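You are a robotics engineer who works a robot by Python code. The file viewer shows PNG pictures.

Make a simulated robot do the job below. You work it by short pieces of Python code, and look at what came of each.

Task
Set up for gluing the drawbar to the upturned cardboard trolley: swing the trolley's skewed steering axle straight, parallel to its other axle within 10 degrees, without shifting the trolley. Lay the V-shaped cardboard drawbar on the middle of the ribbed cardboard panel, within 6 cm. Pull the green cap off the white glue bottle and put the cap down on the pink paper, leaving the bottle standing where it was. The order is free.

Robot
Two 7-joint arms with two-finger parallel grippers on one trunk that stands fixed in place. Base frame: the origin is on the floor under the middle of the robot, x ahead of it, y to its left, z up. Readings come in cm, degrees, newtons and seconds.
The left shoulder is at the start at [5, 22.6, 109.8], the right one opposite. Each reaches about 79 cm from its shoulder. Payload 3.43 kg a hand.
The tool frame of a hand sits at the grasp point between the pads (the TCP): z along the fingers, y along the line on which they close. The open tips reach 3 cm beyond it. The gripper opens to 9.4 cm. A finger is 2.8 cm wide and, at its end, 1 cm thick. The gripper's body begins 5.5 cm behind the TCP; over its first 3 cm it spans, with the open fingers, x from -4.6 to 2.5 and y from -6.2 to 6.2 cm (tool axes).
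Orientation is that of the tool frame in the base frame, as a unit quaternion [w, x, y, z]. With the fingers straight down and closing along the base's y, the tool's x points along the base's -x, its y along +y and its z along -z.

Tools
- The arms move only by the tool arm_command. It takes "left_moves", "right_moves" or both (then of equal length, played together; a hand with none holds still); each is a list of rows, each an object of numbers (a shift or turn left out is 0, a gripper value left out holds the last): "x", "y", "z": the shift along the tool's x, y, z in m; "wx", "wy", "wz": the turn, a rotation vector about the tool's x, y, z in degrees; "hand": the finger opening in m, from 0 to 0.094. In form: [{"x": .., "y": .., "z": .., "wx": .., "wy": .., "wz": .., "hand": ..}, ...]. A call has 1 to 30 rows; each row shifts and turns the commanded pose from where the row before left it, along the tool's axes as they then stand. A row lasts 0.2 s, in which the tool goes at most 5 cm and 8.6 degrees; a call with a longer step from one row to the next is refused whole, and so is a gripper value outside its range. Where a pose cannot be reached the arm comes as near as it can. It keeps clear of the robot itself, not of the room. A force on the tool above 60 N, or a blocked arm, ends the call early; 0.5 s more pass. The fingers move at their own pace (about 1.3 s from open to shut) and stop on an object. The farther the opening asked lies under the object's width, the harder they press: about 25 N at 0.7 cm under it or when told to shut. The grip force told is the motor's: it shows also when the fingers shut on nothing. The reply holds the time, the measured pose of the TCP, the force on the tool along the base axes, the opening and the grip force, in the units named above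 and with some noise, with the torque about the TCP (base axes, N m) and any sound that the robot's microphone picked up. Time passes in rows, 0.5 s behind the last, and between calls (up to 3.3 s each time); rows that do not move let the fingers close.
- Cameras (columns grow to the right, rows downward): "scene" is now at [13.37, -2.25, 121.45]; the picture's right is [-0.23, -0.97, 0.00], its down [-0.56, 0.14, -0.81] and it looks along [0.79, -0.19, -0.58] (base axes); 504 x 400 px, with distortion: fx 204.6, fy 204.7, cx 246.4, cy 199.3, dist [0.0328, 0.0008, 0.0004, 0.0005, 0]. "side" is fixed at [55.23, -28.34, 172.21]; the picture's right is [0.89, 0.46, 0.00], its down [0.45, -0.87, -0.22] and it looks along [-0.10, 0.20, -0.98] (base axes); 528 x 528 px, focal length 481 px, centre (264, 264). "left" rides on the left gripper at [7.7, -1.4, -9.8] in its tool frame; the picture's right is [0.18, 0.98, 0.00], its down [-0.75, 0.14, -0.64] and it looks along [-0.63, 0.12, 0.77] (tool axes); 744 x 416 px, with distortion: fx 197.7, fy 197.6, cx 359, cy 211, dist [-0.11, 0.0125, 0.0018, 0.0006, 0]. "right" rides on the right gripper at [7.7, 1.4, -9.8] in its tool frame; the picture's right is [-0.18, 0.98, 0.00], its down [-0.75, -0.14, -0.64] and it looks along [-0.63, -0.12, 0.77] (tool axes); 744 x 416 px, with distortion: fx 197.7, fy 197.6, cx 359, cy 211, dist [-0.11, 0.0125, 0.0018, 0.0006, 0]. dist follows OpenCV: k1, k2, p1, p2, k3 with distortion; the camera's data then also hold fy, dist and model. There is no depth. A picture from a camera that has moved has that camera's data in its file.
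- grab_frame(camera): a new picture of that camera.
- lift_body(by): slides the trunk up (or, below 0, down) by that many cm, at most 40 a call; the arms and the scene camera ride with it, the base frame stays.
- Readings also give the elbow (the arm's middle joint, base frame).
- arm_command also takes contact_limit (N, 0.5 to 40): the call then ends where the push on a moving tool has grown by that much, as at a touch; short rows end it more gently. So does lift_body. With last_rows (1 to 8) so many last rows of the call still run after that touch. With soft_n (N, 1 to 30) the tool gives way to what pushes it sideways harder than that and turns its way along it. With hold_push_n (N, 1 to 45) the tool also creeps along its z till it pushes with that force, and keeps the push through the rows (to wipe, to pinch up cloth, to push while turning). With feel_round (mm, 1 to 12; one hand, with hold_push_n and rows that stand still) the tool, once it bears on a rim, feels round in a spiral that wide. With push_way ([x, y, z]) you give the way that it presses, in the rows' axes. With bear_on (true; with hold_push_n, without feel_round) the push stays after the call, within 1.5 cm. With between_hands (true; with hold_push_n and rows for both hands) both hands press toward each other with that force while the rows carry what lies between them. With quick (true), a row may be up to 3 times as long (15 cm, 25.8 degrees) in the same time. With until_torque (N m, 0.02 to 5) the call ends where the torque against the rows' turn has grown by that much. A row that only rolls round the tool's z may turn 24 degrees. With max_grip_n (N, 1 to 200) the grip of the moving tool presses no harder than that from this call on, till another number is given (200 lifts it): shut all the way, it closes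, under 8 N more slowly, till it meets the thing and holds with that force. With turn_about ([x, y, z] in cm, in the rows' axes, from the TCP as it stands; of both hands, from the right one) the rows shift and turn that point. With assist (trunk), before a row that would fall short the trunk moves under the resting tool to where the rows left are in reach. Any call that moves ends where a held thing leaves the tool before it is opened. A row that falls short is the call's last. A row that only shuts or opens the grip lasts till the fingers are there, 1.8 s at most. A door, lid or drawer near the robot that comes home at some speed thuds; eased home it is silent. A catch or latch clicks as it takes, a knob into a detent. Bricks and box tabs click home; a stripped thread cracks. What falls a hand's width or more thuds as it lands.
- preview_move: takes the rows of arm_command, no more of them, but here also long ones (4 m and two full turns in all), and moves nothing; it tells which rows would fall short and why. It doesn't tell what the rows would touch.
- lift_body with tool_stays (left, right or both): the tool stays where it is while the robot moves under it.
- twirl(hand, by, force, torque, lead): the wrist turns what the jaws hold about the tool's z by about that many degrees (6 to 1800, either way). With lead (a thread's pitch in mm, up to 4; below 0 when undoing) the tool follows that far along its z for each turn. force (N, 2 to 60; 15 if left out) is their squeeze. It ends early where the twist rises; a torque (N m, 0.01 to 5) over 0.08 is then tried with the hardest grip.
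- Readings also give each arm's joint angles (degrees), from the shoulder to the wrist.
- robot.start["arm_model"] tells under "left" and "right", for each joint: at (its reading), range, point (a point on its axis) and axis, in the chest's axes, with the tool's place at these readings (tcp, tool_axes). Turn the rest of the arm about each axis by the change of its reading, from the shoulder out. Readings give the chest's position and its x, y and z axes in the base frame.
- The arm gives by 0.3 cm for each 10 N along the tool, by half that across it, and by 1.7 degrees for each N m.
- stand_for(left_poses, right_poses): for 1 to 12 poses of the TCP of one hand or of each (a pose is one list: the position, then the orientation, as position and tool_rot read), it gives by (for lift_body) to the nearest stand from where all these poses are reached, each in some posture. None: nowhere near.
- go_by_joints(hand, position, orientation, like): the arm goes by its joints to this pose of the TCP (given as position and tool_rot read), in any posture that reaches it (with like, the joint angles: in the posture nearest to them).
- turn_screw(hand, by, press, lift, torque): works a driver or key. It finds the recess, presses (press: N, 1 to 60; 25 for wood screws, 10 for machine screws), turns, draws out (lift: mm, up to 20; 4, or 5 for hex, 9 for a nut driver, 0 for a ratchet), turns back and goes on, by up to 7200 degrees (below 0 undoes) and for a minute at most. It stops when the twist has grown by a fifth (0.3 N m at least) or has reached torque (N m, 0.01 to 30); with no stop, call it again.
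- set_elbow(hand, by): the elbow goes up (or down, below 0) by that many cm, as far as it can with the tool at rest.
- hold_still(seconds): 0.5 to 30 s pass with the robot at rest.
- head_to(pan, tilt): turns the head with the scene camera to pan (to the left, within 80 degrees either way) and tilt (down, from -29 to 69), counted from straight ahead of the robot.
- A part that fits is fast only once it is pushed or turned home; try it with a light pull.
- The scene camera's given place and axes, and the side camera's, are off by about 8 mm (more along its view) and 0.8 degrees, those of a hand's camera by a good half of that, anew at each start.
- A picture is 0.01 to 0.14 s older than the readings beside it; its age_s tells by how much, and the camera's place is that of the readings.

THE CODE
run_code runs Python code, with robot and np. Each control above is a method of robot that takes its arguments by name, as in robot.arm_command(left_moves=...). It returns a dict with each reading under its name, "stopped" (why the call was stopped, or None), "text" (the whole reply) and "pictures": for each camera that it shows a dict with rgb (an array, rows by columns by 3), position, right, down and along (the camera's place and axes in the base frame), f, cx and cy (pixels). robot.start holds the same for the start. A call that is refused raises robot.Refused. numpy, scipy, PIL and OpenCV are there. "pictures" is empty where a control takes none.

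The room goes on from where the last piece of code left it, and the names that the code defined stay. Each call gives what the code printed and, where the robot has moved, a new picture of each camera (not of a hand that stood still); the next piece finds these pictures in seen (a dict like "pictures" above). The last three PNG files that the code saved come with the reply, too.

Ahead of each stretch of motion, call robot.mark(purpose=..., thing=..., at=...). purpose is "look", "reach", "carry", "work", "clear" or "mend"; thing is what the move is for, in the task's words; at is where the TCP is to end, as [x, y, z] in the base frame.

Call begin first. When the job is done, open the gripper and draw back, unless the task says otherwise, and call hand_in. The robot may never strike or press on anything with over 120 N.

Request:
begin()

```text
The code runs in /workdir/runs/start0.
t: 0.0
left_position: [49.05, 2.33, 108.32]
left_tool_rot: [-0.001, 0.0, 1.0, 0.0]
left_wrist_force: [-0.4, 0.6, -0.4]
left_wrist_torque: [0.01, -0.01, -0.01]
left_grip_width: 9.39
left_finger_force: 0.0
left_joint angles: [109.7, 10.7, -86.7, 69.0, -74.1, 103.2, -119.3]
left_elbow: [33.48, 26.02, 119.95]
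right_position: [35.72, -30.95, 107.6]
right_tool_rot: [-0.001, 0.0, 1.0, 0.0]
right_wrist_force: [-0.3, -0.8, 0.2]
right_wrist_torque: [0.03, -0.01, 0.03]
right_grip_width: 9.42
right_finger_force: 0.0
right_joint angles: [-9.6, 130.0, 22.3, 113.7, 129.7, -82.3, 32.4]
right_elbow: [10.52, -45.27, 128.97]
trunk travel left (down, up): [-12.5, 14.2]
chest position: [0.06, -0.0, 109.78]
chest axes: [[1.0, 0.0, 0.0], [0.0, 1.0, 0.0], [0.0, 0.0, 1.0]]
head pan, tilt: [-13.5, 35.5]
at 0 s; pictures: scene, right, left, side
```

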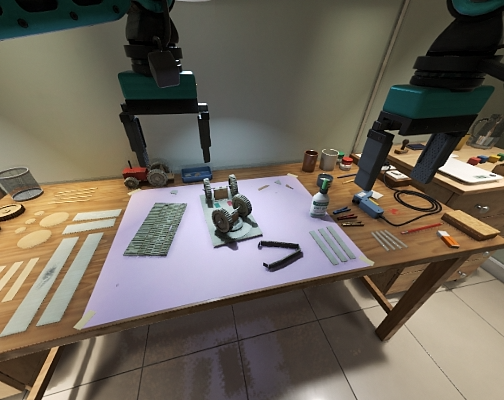

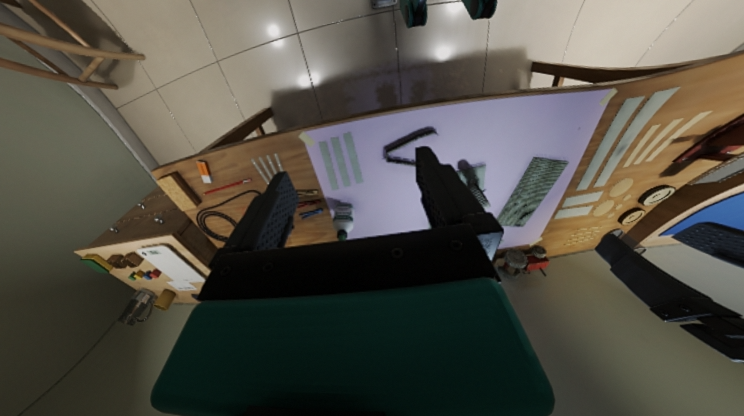

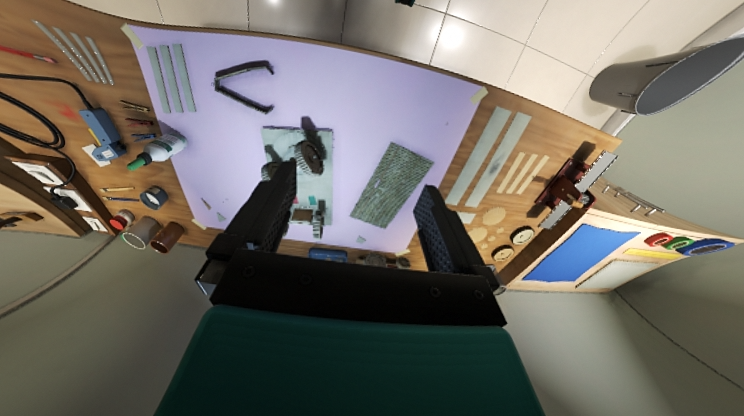

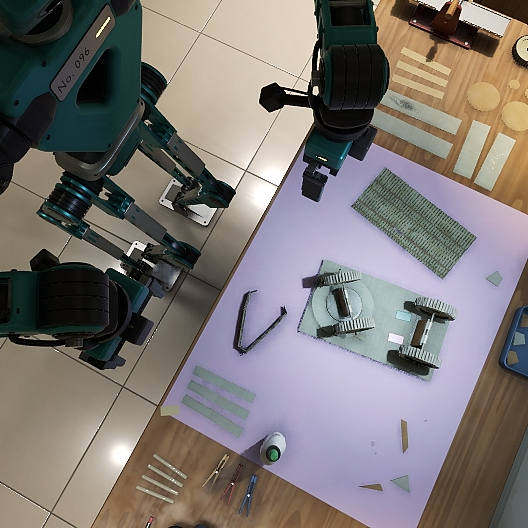

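```python
import numpy as np, cv2
from PIL import Image
S=robot.start
print(S.keys())
for k,p in S['pictures'].items():
    print(k,{a:(b if a!='rgb' else b.shape) for a,b in p.items()})
print(S['arm_model'])
def crop(p,box,s,name):
    im=Image.fromarray(p['rgb']).crop(box); im=im.resize((int(im.width*s),int(im.height*s)),Image.LANCZOS); im.save(name)
crop(S['pictures']['side'],(220,230,470,410),5,'a.png')
crop(S['pictures']['scene'],(110,150,380,290),5,'b.png')
crop(S['pictures']['left'],(110,30,450,250),4,'c.png')
```

```text
dict_keys(['stopped', 'text', 't', 'left_position', 'left_tool_rot', 'left_wrist_force', 'left_wrist_torque', 'left_grip_width', 'left_finger_force', 'left_joint angles', 'left_elbow', 'right_position', 'right_tool_rot', 'right_wrist_force', 'right_wrist_torque', 'right_grip_width', 'right_finger_force', 'right_joint angles', 'right_elbow', 'trunk travel left (down, up)', 'chest position', 'chest axes', 'head pan, tilt', 'pictures', 'arm_model'])
scene {'position': array([ 13.37,  -2.25, 121.45]), 'right': array([-0.2335, -0.9724,  0.    ]), 'down': array([-0.5645,  0.1356, -0.8142]), 'along': array([ 0.7917, -0.1901, -0.5806]), 'f': 204.6, 'cx': 246.4, 'cy': 199.3, 'fy': 204.7, 'dist': array([0.0328, 0.0008, 0.0004, 0.0005, 0.    ]), 'model': 'radial', 'age_s': 0.103, 'rgb': (400, 504, 3)}
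right {'position': array([ 27.92, -29.34, 117.45]), 'right': array([0.184 , 0.9829, 0.0011]), 'down': array([ 0.7542, -0.1419,  0.6411]), 'along': array([ 0.6304, -0.1171, -0.7674]), 'f': 197.7, 'cx': 359.0, 'cy': 211.0, 'fy': 197.6, 'dist': array([-0.11  ,  0.0125,  0.0018,  0.0006,  0.    ]), 'model': 'radial', 'age_s': 0.103, 'rgb': (416, 744, 3)}
left {'position': array([ 41.2 ,   0.87, 118.02]), 'right': array([-1.844e-01,  9.829e-01,  2.000e-04]), 'down': array([0.7533, 0.1412, 0.6423]), 'along': array([ 0.6312,  0.1185, -0.7664]), 'f': 197.7, 'cx': 359.0, 'cy': 211.0, 'fy': 197.6, 'dist': array([-0.11  ,  0.0125,  0.0018,  0.0006,  0.    ]), 'model': 'radial', 'age_s': 0.113, 'rgb': (416, 744, 3)}
side {'position': array([ 55.23, -28.34, 172.21]), 'right': array([0.8871, 0.4616, 0.    ]), 'down': array([ 0.4503, -0.8654, -0.2199]), 'along': array([-0.1015,  0.1951, -0.9755]), 'f': 480.6, 'cx': 264.0, 'cy': 264.0, 'age_s': 0.109, 'rgb': (528, 528, 3)}
{'left': {'at': [109.67, 10.72, -86.69, 69.01, -74.08, 103.15, -119.25], 'range': [[-66.0, 170.0], [-23.0, 147.0], [-147.0, 147.0], [2.0, 144.0], [-164.0, 164.0], [-115.0, 115.0], [-172.0, 172.0]], 'point': [[5.0, 16.12, 0.0], [5.0, 22.56, 0.0], [13.43, 24.26, 3.01], [33.42, 26.25, 10.28], [39.52, 19.31, 12.96], [49.04, 2.33, 17.51], [49.04, 2.33, 12.01]], 'axis': [[0.0, -1.0, 0.0], [-0.3366, 0.0, 0.9416], [-0.9252, -0.186, -0.3308], [0.3462, -0.0567, -0.9364], [-0.4765, 0.8492, -0.2276], [0.8721, 0.4893, -0.0002], [0.0002, 0.0002, 1.0]], 'slides': [False, False, False, False, False, False, False], 'tcp': [49.04, 2.33, -1.49], 'tool_axes': [[-1.0, -0.0007, 0.0002], [-0.0007, 1.0, -0.0002], [-0.0002, -0.0002, -1.0]]}, 'right': {'at': [-9.58, 129.96, 22.28, 113.68, 129.72, -82.35, 32.42], 'range': [[-66.0, 170.0], [-23.0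, 147.0], [-147.0, 147.0], [2.0, 144.0], [-164.0, 164.0], [-115.0, 115.0], [-172.0, 172.0]], 'point': [[5.0, -16.12, 0.0], [5.0, -22.56, 0.0], [5.97, -29.55, 5.77], [10.17, -45.36, 19.51], [19.01, -41.57, 19.52], [35.74, -30.96, 16.86], [35.74, -30.96, 11.36]], 'axis': [[0.0, -1.0, 0.0], [-0.986, 0.0, 0.1665], [0.1069, -0.7664, 0.6333], [-0.2558, 0.5943, 0.7624], [0.8369, 0.5309, -0.1331], [0.5357, -0.8444, -0.0001], [0.0, 0.0002, -1.0]], 'slides': [False, False, False, False, False, False, False], 'tcp': [35.74, -30.96, -2.14], 'tool_axes': [[-1.0, 0.0006, 0.0], [0.0006, 1.0, 0.0002], [0.0, 0.0002, -1.0]]}}
at 0 s; pictures: a.png, b.png, c.png
```

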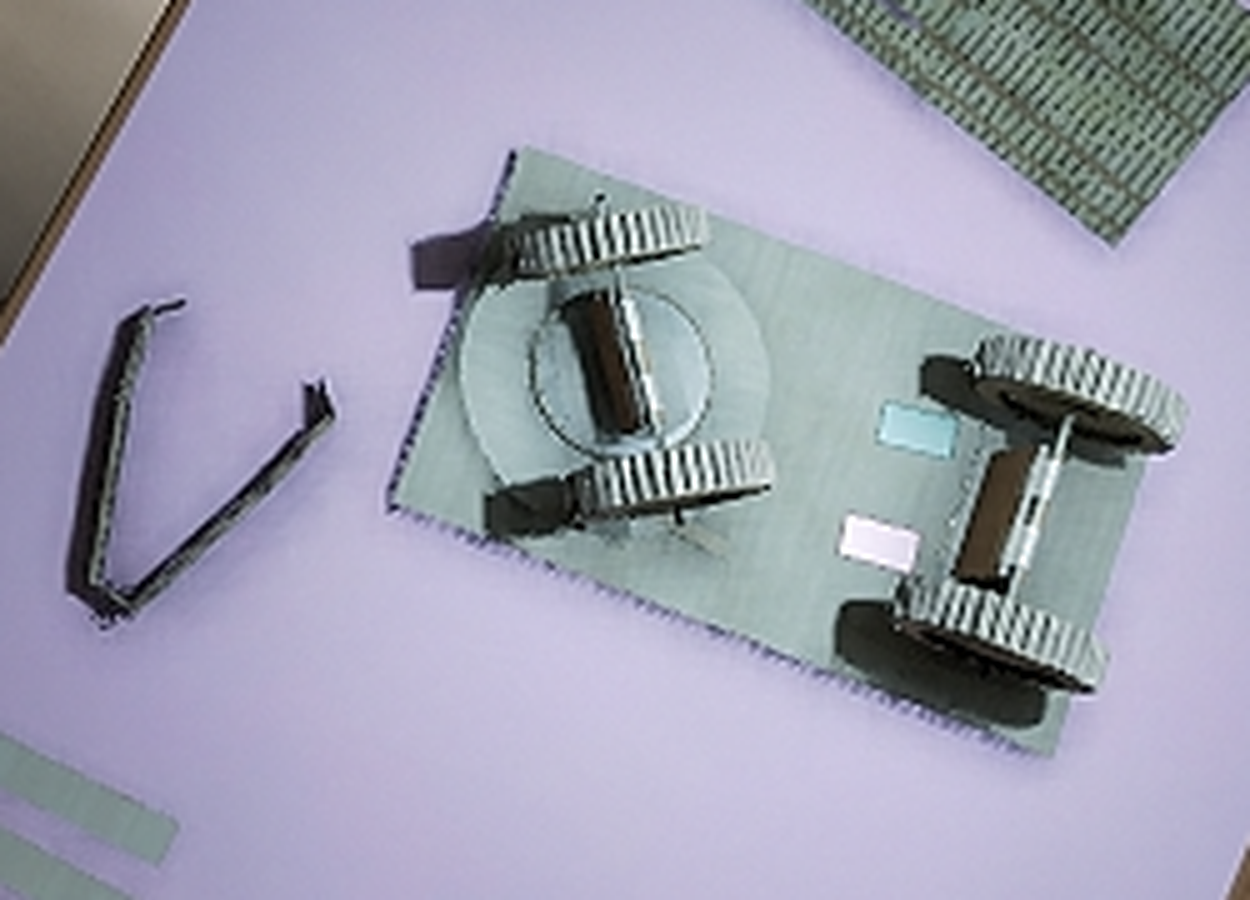

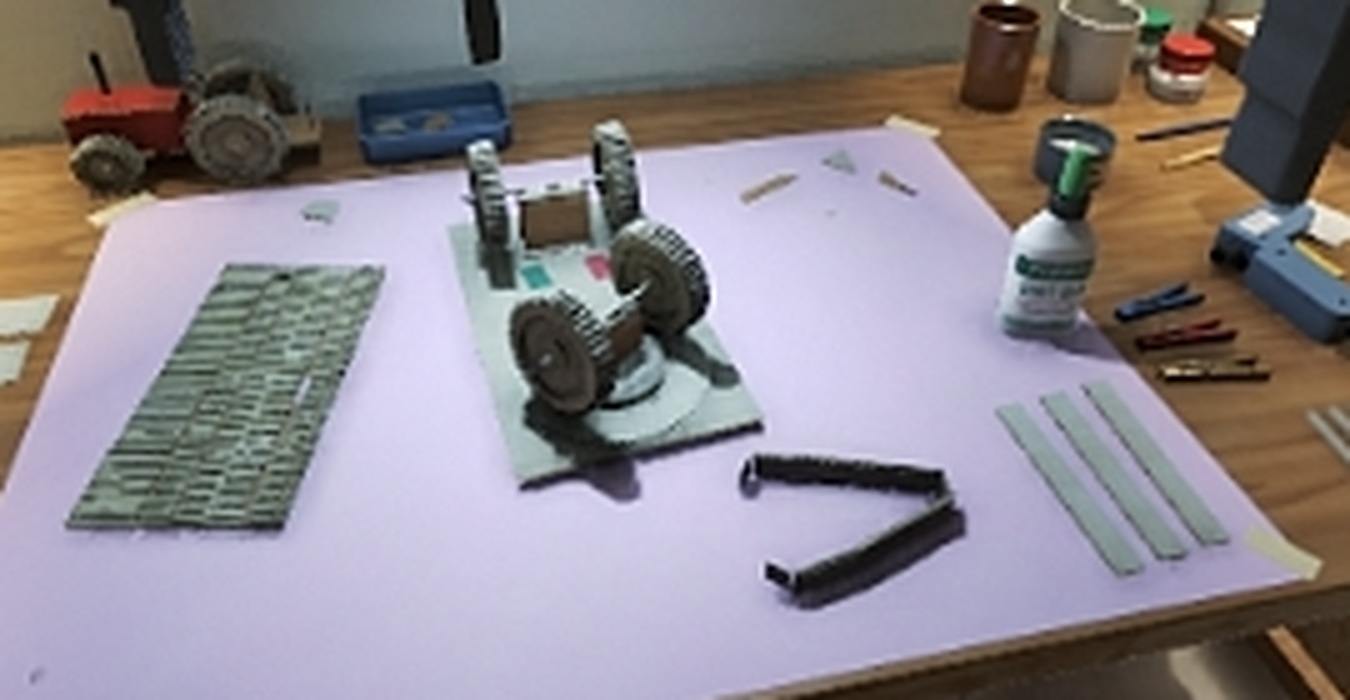

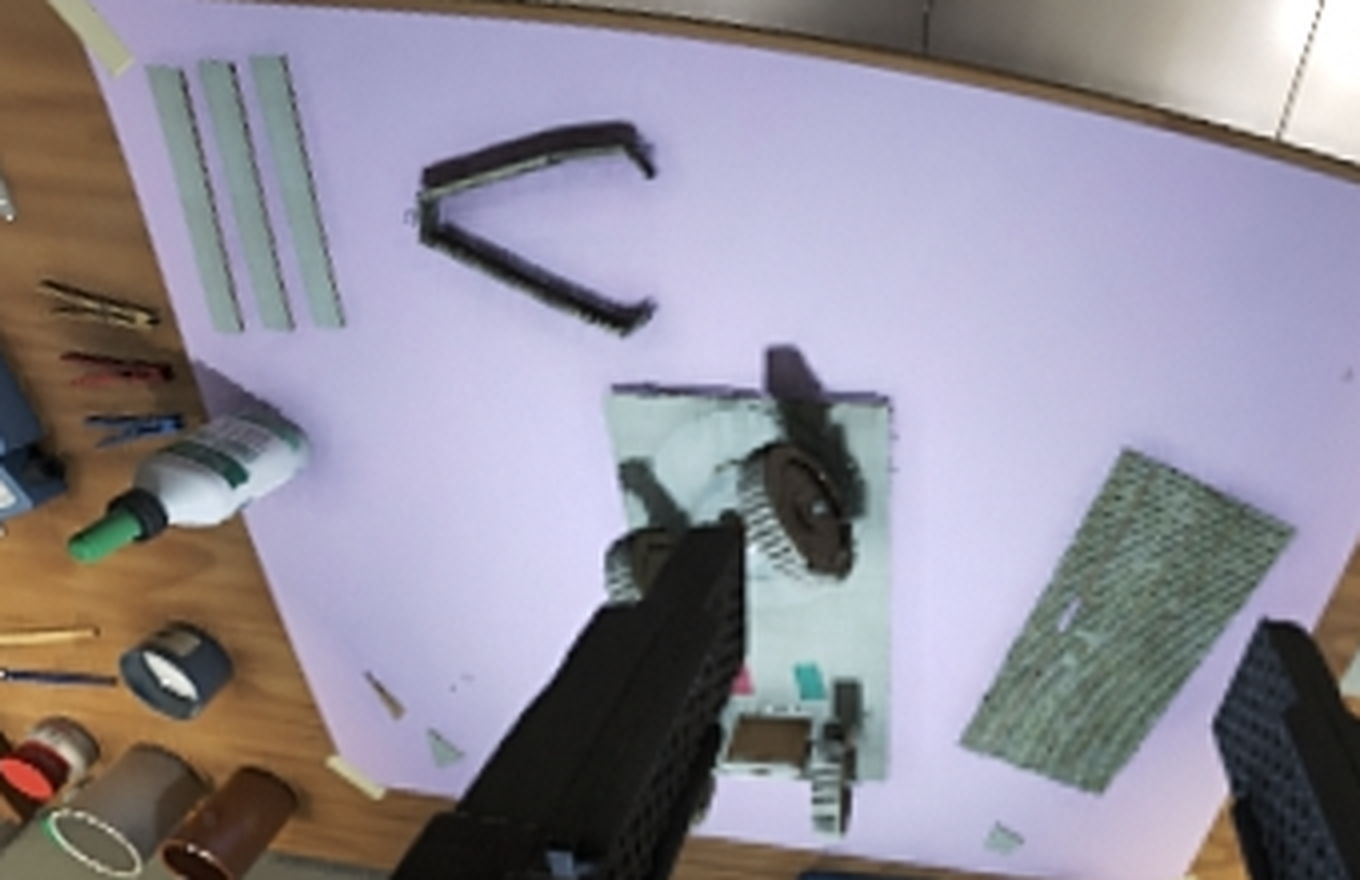

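```python
from scipy.spatial.transform import Rotation as Rot
P0=S['pictures']
def Kof(p): return np.array([[p['f'],0,p['cx']],[0,p.get('fy',p['f']),p['cy']],[0,0,1.]])
def Rof(p): return np.array([p['right'],p['down'],p['along']],float)
def ray(p,uv):
    d=np.array(p.get('dist',np.zeros(5)),float)
    x=cv2.undistortPointsIter(np.array([[uv]],float),Kof(p),d,None,None,(cv2.TERM_CRITERIA_COUNT|cv2.TERM_CRITERIA_EPS,100,1e-9))[0,0]
    v=Rof(p).T@np.array([x[0],x[1],1.]); return np.array(p['position'],float),v/np.linalg.norm(v)
def proj(p,X):
    X=np.atleast_2d(np.array(X,float)); c=(X-p['position'])@Rof(p).T
    uv,_=cv2.projectPoints(c,np.zeros(3),np.zeros(3),Kof(p),np.array(p.get('dist',np.zeros(5)),float)); return uv[:,0]
def onz(p,uv,z):
    o,v=ray(p,uv); return o+v*(z-o[2])/v[2]
def tri(obs):
    A=np.zeros((3,3));b=np.zeros(3);R=[]
    for p,uv in obs:
        o,v=ray(p,uv);M=np.eye(3)-np.outer(v,v);A+=M;b+=M@o;R.append((M,o))
    X=np.linalg.solve(A,b); return X,[round(float(np.linalg.norm(M@(X-o))),2) for M,o in R]
def gcrop(p,box,s,name,step=10,pts=None):
    from PIL import ImageDraw
    im=Image.fromarray(p['rgb']).crop(box); im=im.resize((int(im.width*s),int(im.height*s)),Image.BICUBIC)
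    d=ImageDraw.Draw(im)
    for u in range((box[0]//step+1)*step,box[2],step):
        x=(u-box[0]+.5)*s; d.line([x,0,x,8],fill='red'); d.text((x+2,8),str(u),fill='red')
    for v in range((box[1]//step+1)*step,box[3],step):
        y=(v-box[1]+.5)*s; d.line([0,y,8,y],fill='red'); d.text((10,y-5),str(v),fill='red')
    if pts is not None:
        for u,v in pts:
            x=(u-box[0]+.5)*s;y=(v-box[1]+.5)*s; d.ellipse([x-3,y-3,x+3,y+3],outline='yellow')
    im.save(name)
np.set_printoptions(precision=2,suppress=True)
def A(u,v): return (220+u/5-.5,230+v/5-.5)
def B(u,v): return (110+u/5-.5,150+v/5-.5)
def C(u,v): return (110+u/4-.5,30+v/4-.5)
sd,sc,lf,rt=P0['side'],P0['scene'],P0['left'],P0['right']
print('base near-left',tri([(sd,A(517,147)),(sc,B(520,482)),(lf,C(890,402))]))
print('base near-right',tri([(sd,A(393,506)),(sc,B(763,421)),(lf,C(607,392))]))
print('panel far right',tri([(sd,A(1113,247)),(sc,B(385,267)),(lf,C(962,743))]))
print('teal',tri([(sd,A(917,430)),(sc,B(536,277)),(lf,C(808,682))]))
gcrop(sd,(230,400,330,500),9,'a.png')
gcrop(sd,(340,150,500,300),6,'b.png')
gcrop(rt,(300,100,600,260),4.5,'c.png',20)
```

```text
base near-left (array([55.38, -2.4 , 75.46]), [0.1, 0.1, 0.18])
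base near-right (array([ 57.44, -17.93,  74.79]), [0.11, 0.08, 0.17])
panel far right (array([78.92,  5.2 , 75.26]), [0.12, 0.26, 0.35])
teal (array([74.73, -5.71, 75.75]), [0.16, 0.04, 0.2])
at 0 s; pictures: a.png, b.png, c.png
```

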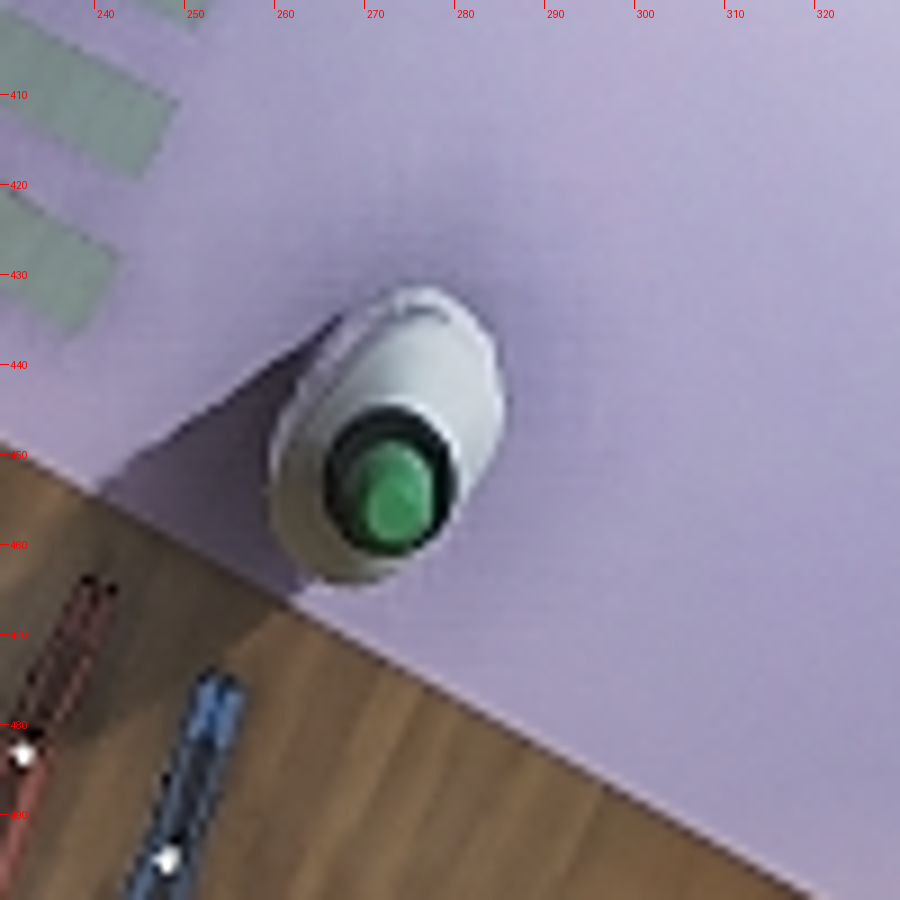

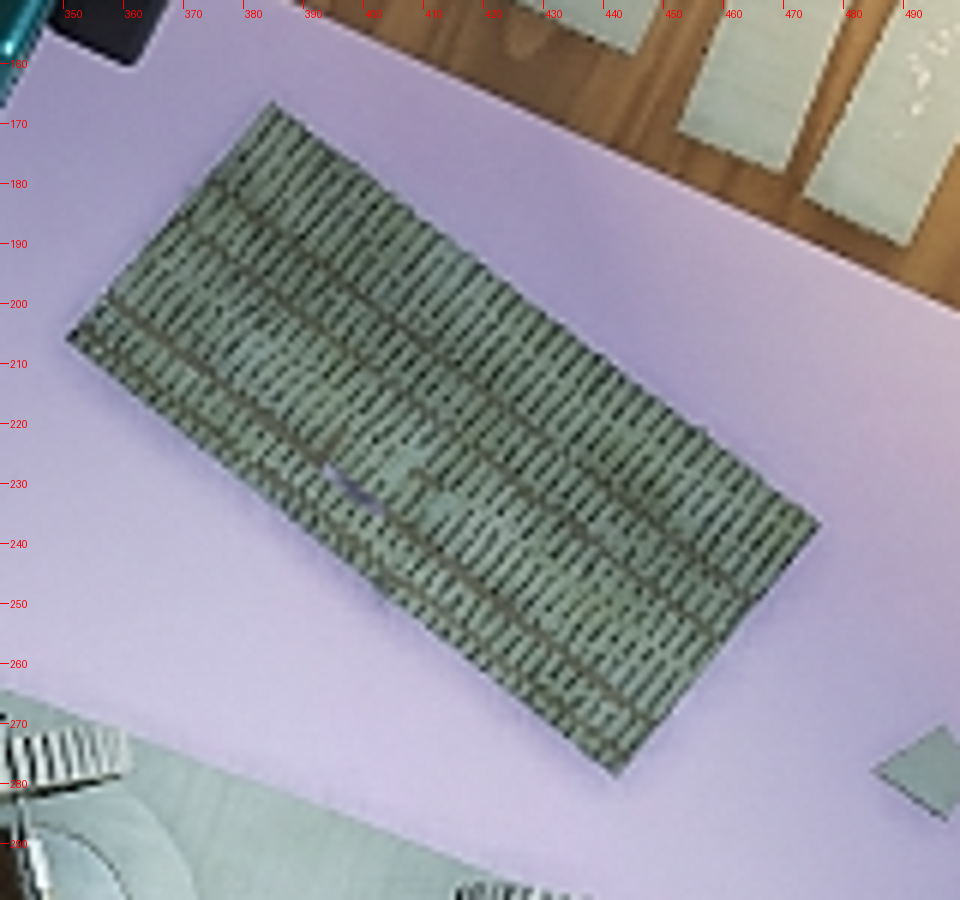

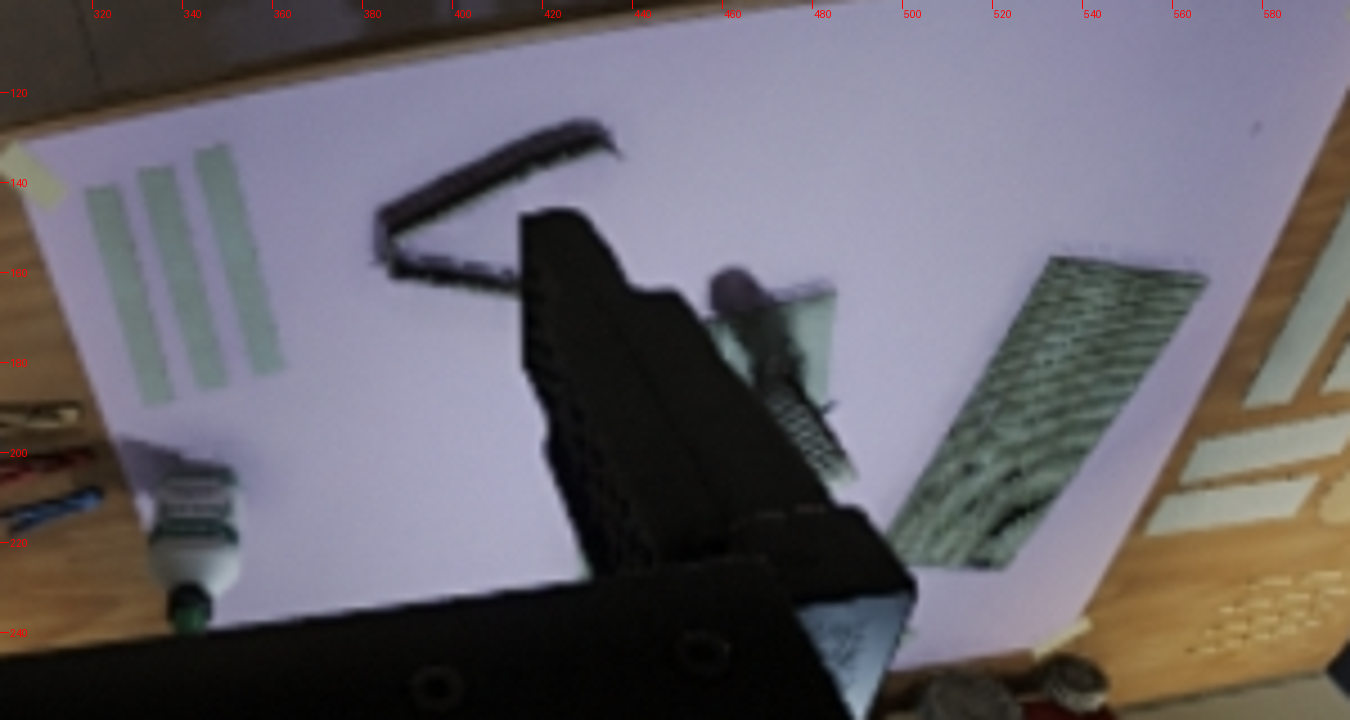

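```python
def avg(cam,n=6):
    L=[robot.grab_frame(camera=cam)['pictures'][cam] for i in range(n)]
    p=dict(L[-1]); p['rgb']=np.mean([l['rgb'].astype(float) for l in L],0).round().astype(np.uint8); return p
r=robot.grab_frame(camera='scene'); print(r.keys(), r['text'])
sd,sc,lf,rt=[avg(c) for c in ['side','scene','left','right']]
gcrop(sc,(295,165,345,225),16,'a.png',5)
gcrop(sc,(190,168,275,255),12,'b.png',5)
gcrop(lf,(115,115,200,180),14,'c.png',5)
```

```text
dict_keys(['stopped', 'text', 'taken', 'pictures']) taken
at 0 s; pictures: a.png, b.png, c.png
```

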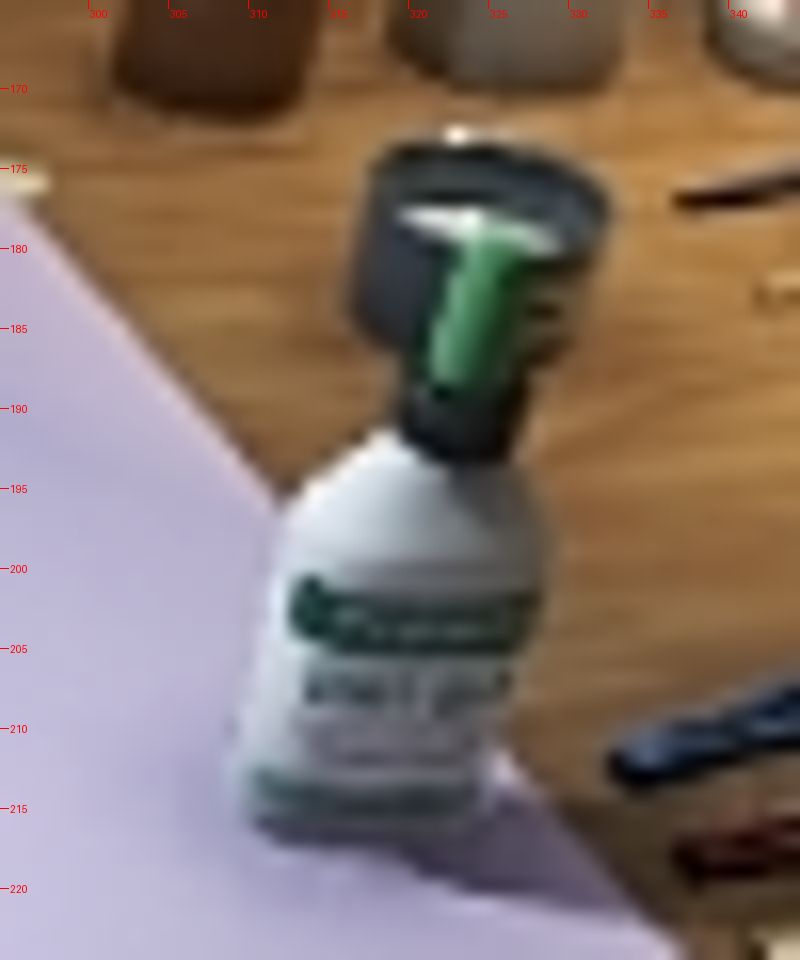

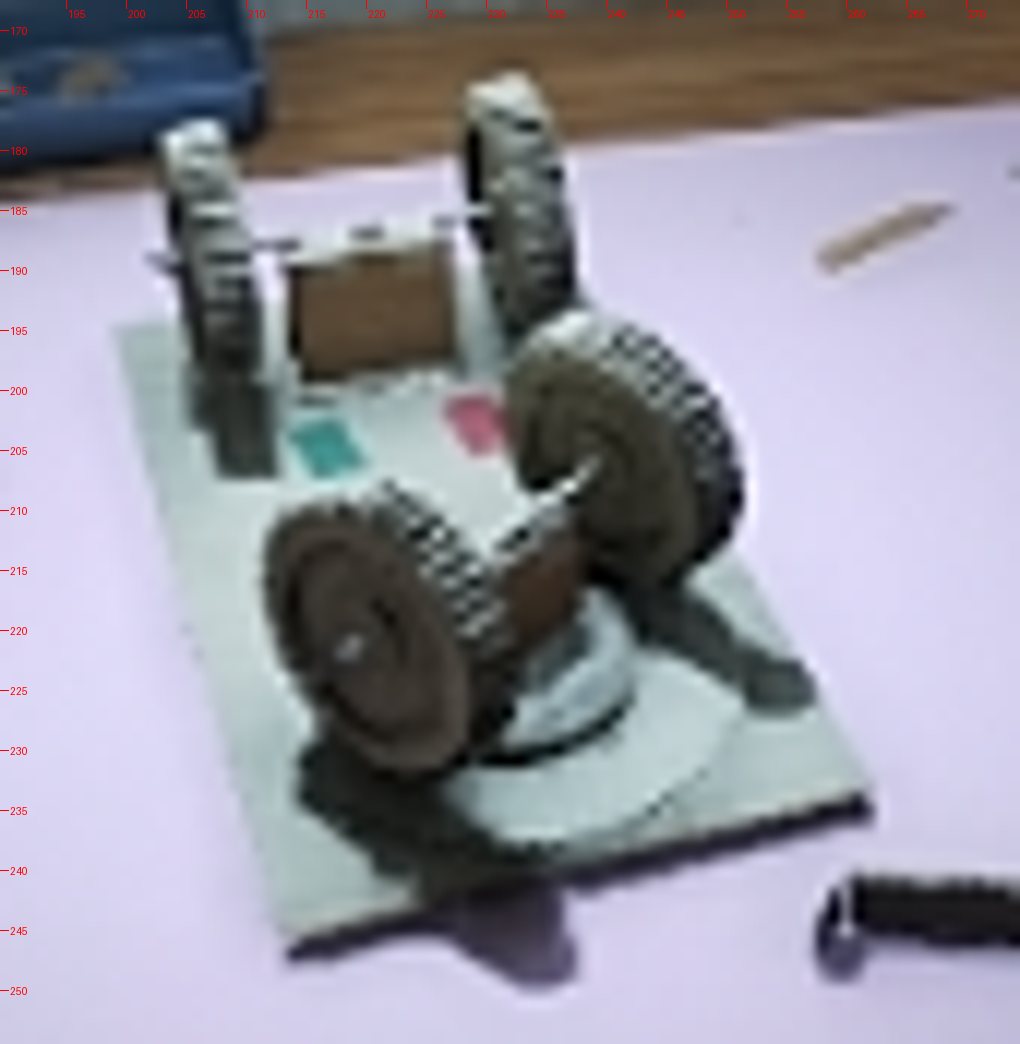

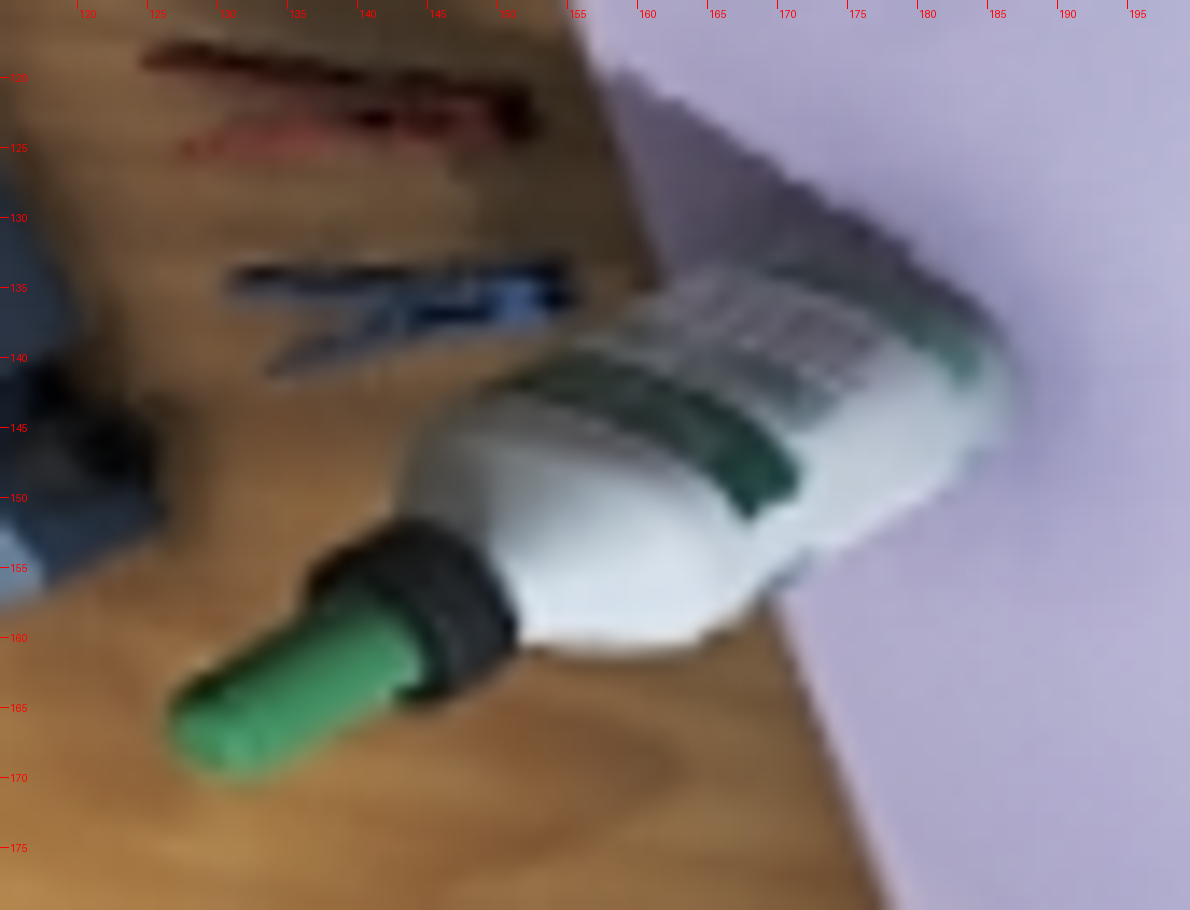

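```python
print('cap top',tri([(sd,(273.8,456.3)),(sc,(326,179.3)),(lf,(130,166.7))]))
print('cap bottom',tri([(sd,(273,452.5)),(sc,(323.7,187.5)),(lf,(141.5,160.5))]))
print('bottle base', onz(sc,(317,214.5),75), onz(lf,(177,140),75))
print('axle end L',tri([(sd,A(600,200)),(sc,(218.3,221.5)),(lf,C(815,510))]))
print('axle at right wheel',tri([(sd,A(660,455)),(sc,(239.3,205.7))]))
print('rear axle',tri([(sd,A(1042,500)),(sc,(220,187.3)),(lf,C(767,772))]))
for n,uv in [('axL',A(600,200)),('axR',A(678,520)),('blockL',A(620,288)),('blockR',A(655,432))]:
    print(n,onz(sd,uv,81))
for n,uv in [('rL',A(1070,418)),('rR',A(1015,582))]:
    print(n,onz(sd,uv,81))
print('base corners',[onz(sd,uv,75.5) for uv in [A(517,147),A(393,506),A(1053,755)]])
print('disc centre',onz(sd,A(612,385),75.8),onz(sd,A(622,374),76.8))
print('panel',[onz(sd,uv,75.3) for uv in [(384.7,166.3),(350.3,205.8),(442.2,279),(476.3,236.7)]])
print('bar apex',tri([(sd,A(112,600)),(sc,B(948,485)),(lf,C(425,218))]))
print('bar end near',tri([(sd,A(150,310)),(sc,B(795,577)),(lf,C(628,150))]))
print('bar end far',tri([(sd,A(332,418)),(sc,B(755,456)),(lf,C(625,333))]))
gcrop(sd,(225,280,300,365),12,'a.png',5)
gcrop(sd,(295,255,385,345),11,'b.png',5)
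gcrop(lf,(205,52,285,122),14,'c.png',5)
```

```text
cap top (array([ 62.58, -39.68,  88.76]), [0.32, 0.26, 0.19])
cap bottom (array([ 62.53, -39.57,  85.91]), [0.25, 0.23, 0.02])
bottle base [ 61.93 -39.52  75.  ] [ 62.66 -39.66  75.  ]
axle end L (array([59.12, -4.74, 81.54]), [0.3, 0.17, 0.25])
axle at right wheel (array([ 65.47, -12.29,  81.12]), [0.09, 0.09])
rear axle (array([78.89, -7.45, 80.66]), [0.5, 0.36, 0.21])
axL [59.24 -4.31 81.  ]
axR [ 67.16 -14.08  81.  ]
blockL [61.42 -7.08 81.  ]
blockR [ 64.98 -11.48  81.  ]
rL [78.75 -3.71 81.  ]
rR [ 79.34 -10.34  81.  ]
base corners [array([55.47, -2.42, 75.5 ]), array([ 57.53, -17.98,  75.5 ]), array([ 84.77, -14.72,  75.5 ])]
disc centre [63.19 -9.6  75.8 ] [63.27 -9.21 76.8 ]
panel [array([58.33, 22.36, 75.3 ]), array([55.56, 10.75, 75.3 ]), array([79.05,  5.13, 75.3 ]), array([81.88, 16.76, 75.3 ])]
bar apex (array([ 49.24, -26.47,  75.63]), [0.07, 0.14, 0.14])
bar end near (array([ 45.15, -15.66,  75.98]), [0.17, 0.19, 0.06])
bar end far (array([ 53.66, -16.14,  76.08]), [0.15, 0.09, 0.11])
at 0 s; pictures: a.png, b.png, c.png
```

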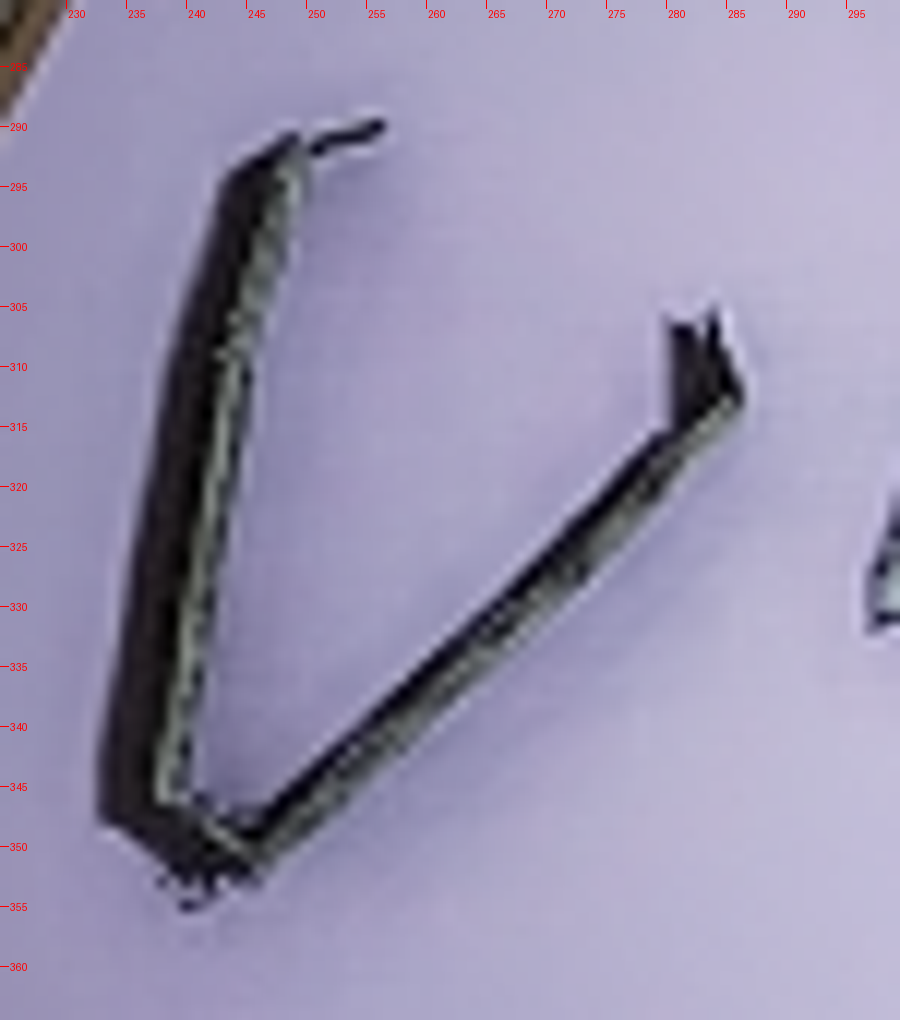

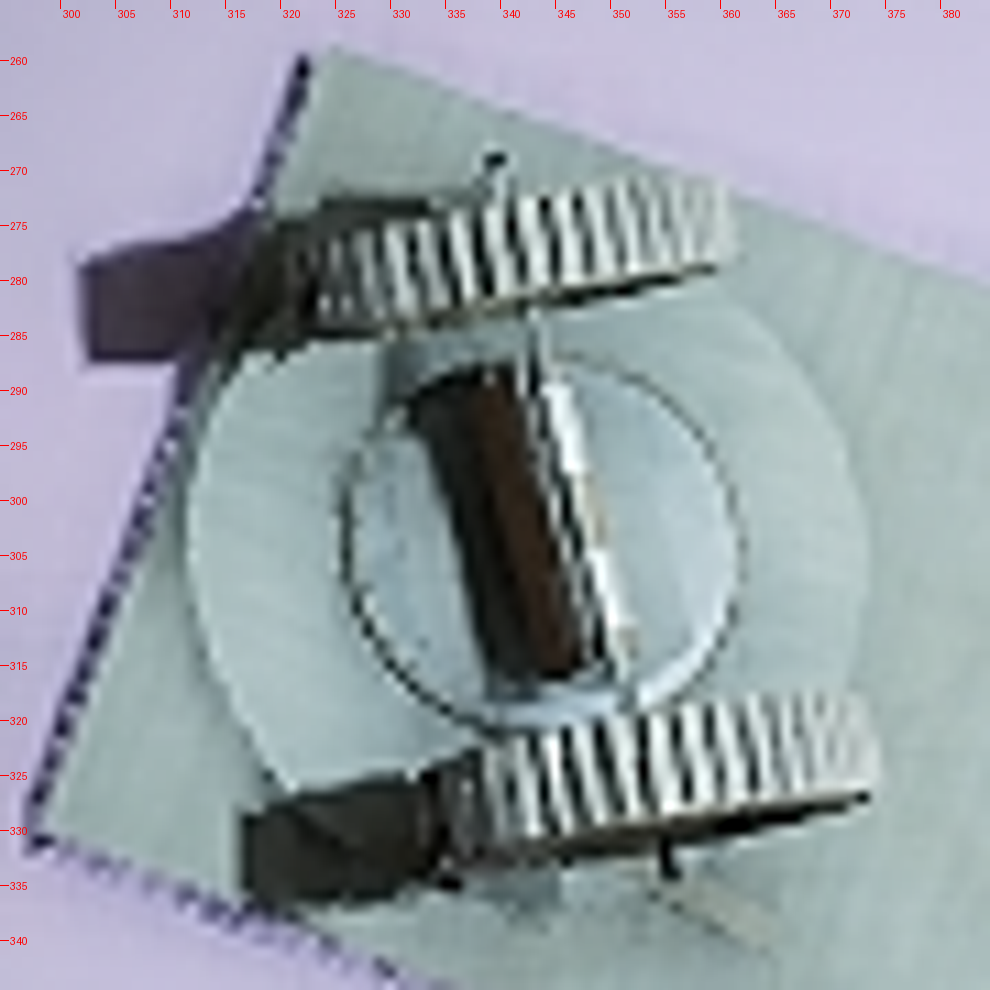

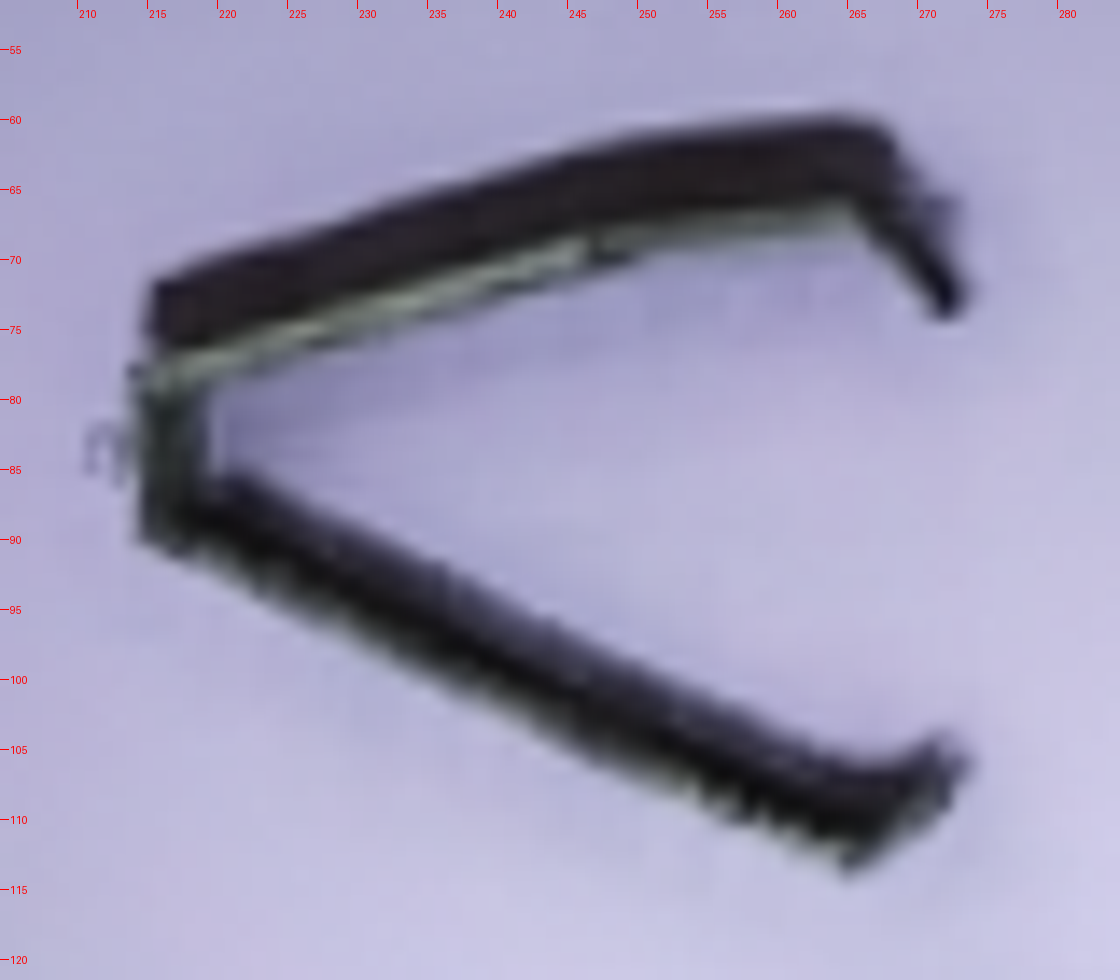

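```python
def Rtool(head,tilt,flip=False):
    h=np.radians(head);t=np.radians(tilt)
    f=np.array([np.cos(h),np.sin(h),0]);z=f*np.sin(t)+np.array([0,0,-np.cos(t)])
    y=np.array([-np.sin(h),np.cos(h),0])*(-1 if flip else 1)
    return Rot.from_matrix(np.c_[np.cross(y,z),y,z])
def q_of(R): q=R.as_quat(); return [float(q[3]),float(q[0]),float(q[1]),float(q[2])]
def R_of(q): return Rot.from_quat([q[1],q[2],q[3],q[0]])
def pose(p,R): return [float(a) for a in p]+q_of(R)
for nm,p,R in [('L cap',[61,-38,88],Rtool(-47,80)),('L bar',[46.3,-20,78.5],Rtool(-74,25)),('L panel',[67,11,79],Rtool(3,25)),('L panel30',[67,11,79],Rtool(3,30))]:
    print(nm,robot.stand_for(left_poses=[pose(p,R)]))
for nm,p,R in [('R block',[63.2,-9.3,81.5],Rtool(39,0)),('R wheel',[65,-13.5,85.5],Rtool(39,30)),('R cap',[61.3,-39.2,89.5],Rtool(-16,30))]:
    print(nm,robot.stand_for(right_poses=[pose(p,R)]))
gcrop(sd,(155,355,265,445),10,'a.png',5)
gcrop(sc,(250,215,380,280),10,'b.png',5)
gcrop(lf,(115,20,215,120),10,'c.png',5)
```

```text
L cap {'stopped': None, 'text': 'by: None', 'by': None, 'pictures': {}}
L bar {'stopped': None, 'text': 'by: -10.0', 'by': -10.0, 'pictures': {}}
L panel {'stopped': None, 'text': 'by: -10.0', 'by': -10.0, 'pictures': {}}
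L panel30 {'stopped': None, 'text': 'by: -10.0', 'by': -10.0, 'pictures': {}}
R block {'stopped': None, 'text': 'by: None', 'by': None, 'pictures': {}}
R wheel {'stopped': None, 'text': 'by: -10.0', 'by': -10.0, 'pictures': {}}
R cap {'stopped': None, 'text': 'by: 0.0', 'by': 0.0, 'pictures': {}}
at 0 s; pictures: scene, side, a.png, b.png, c.png
```

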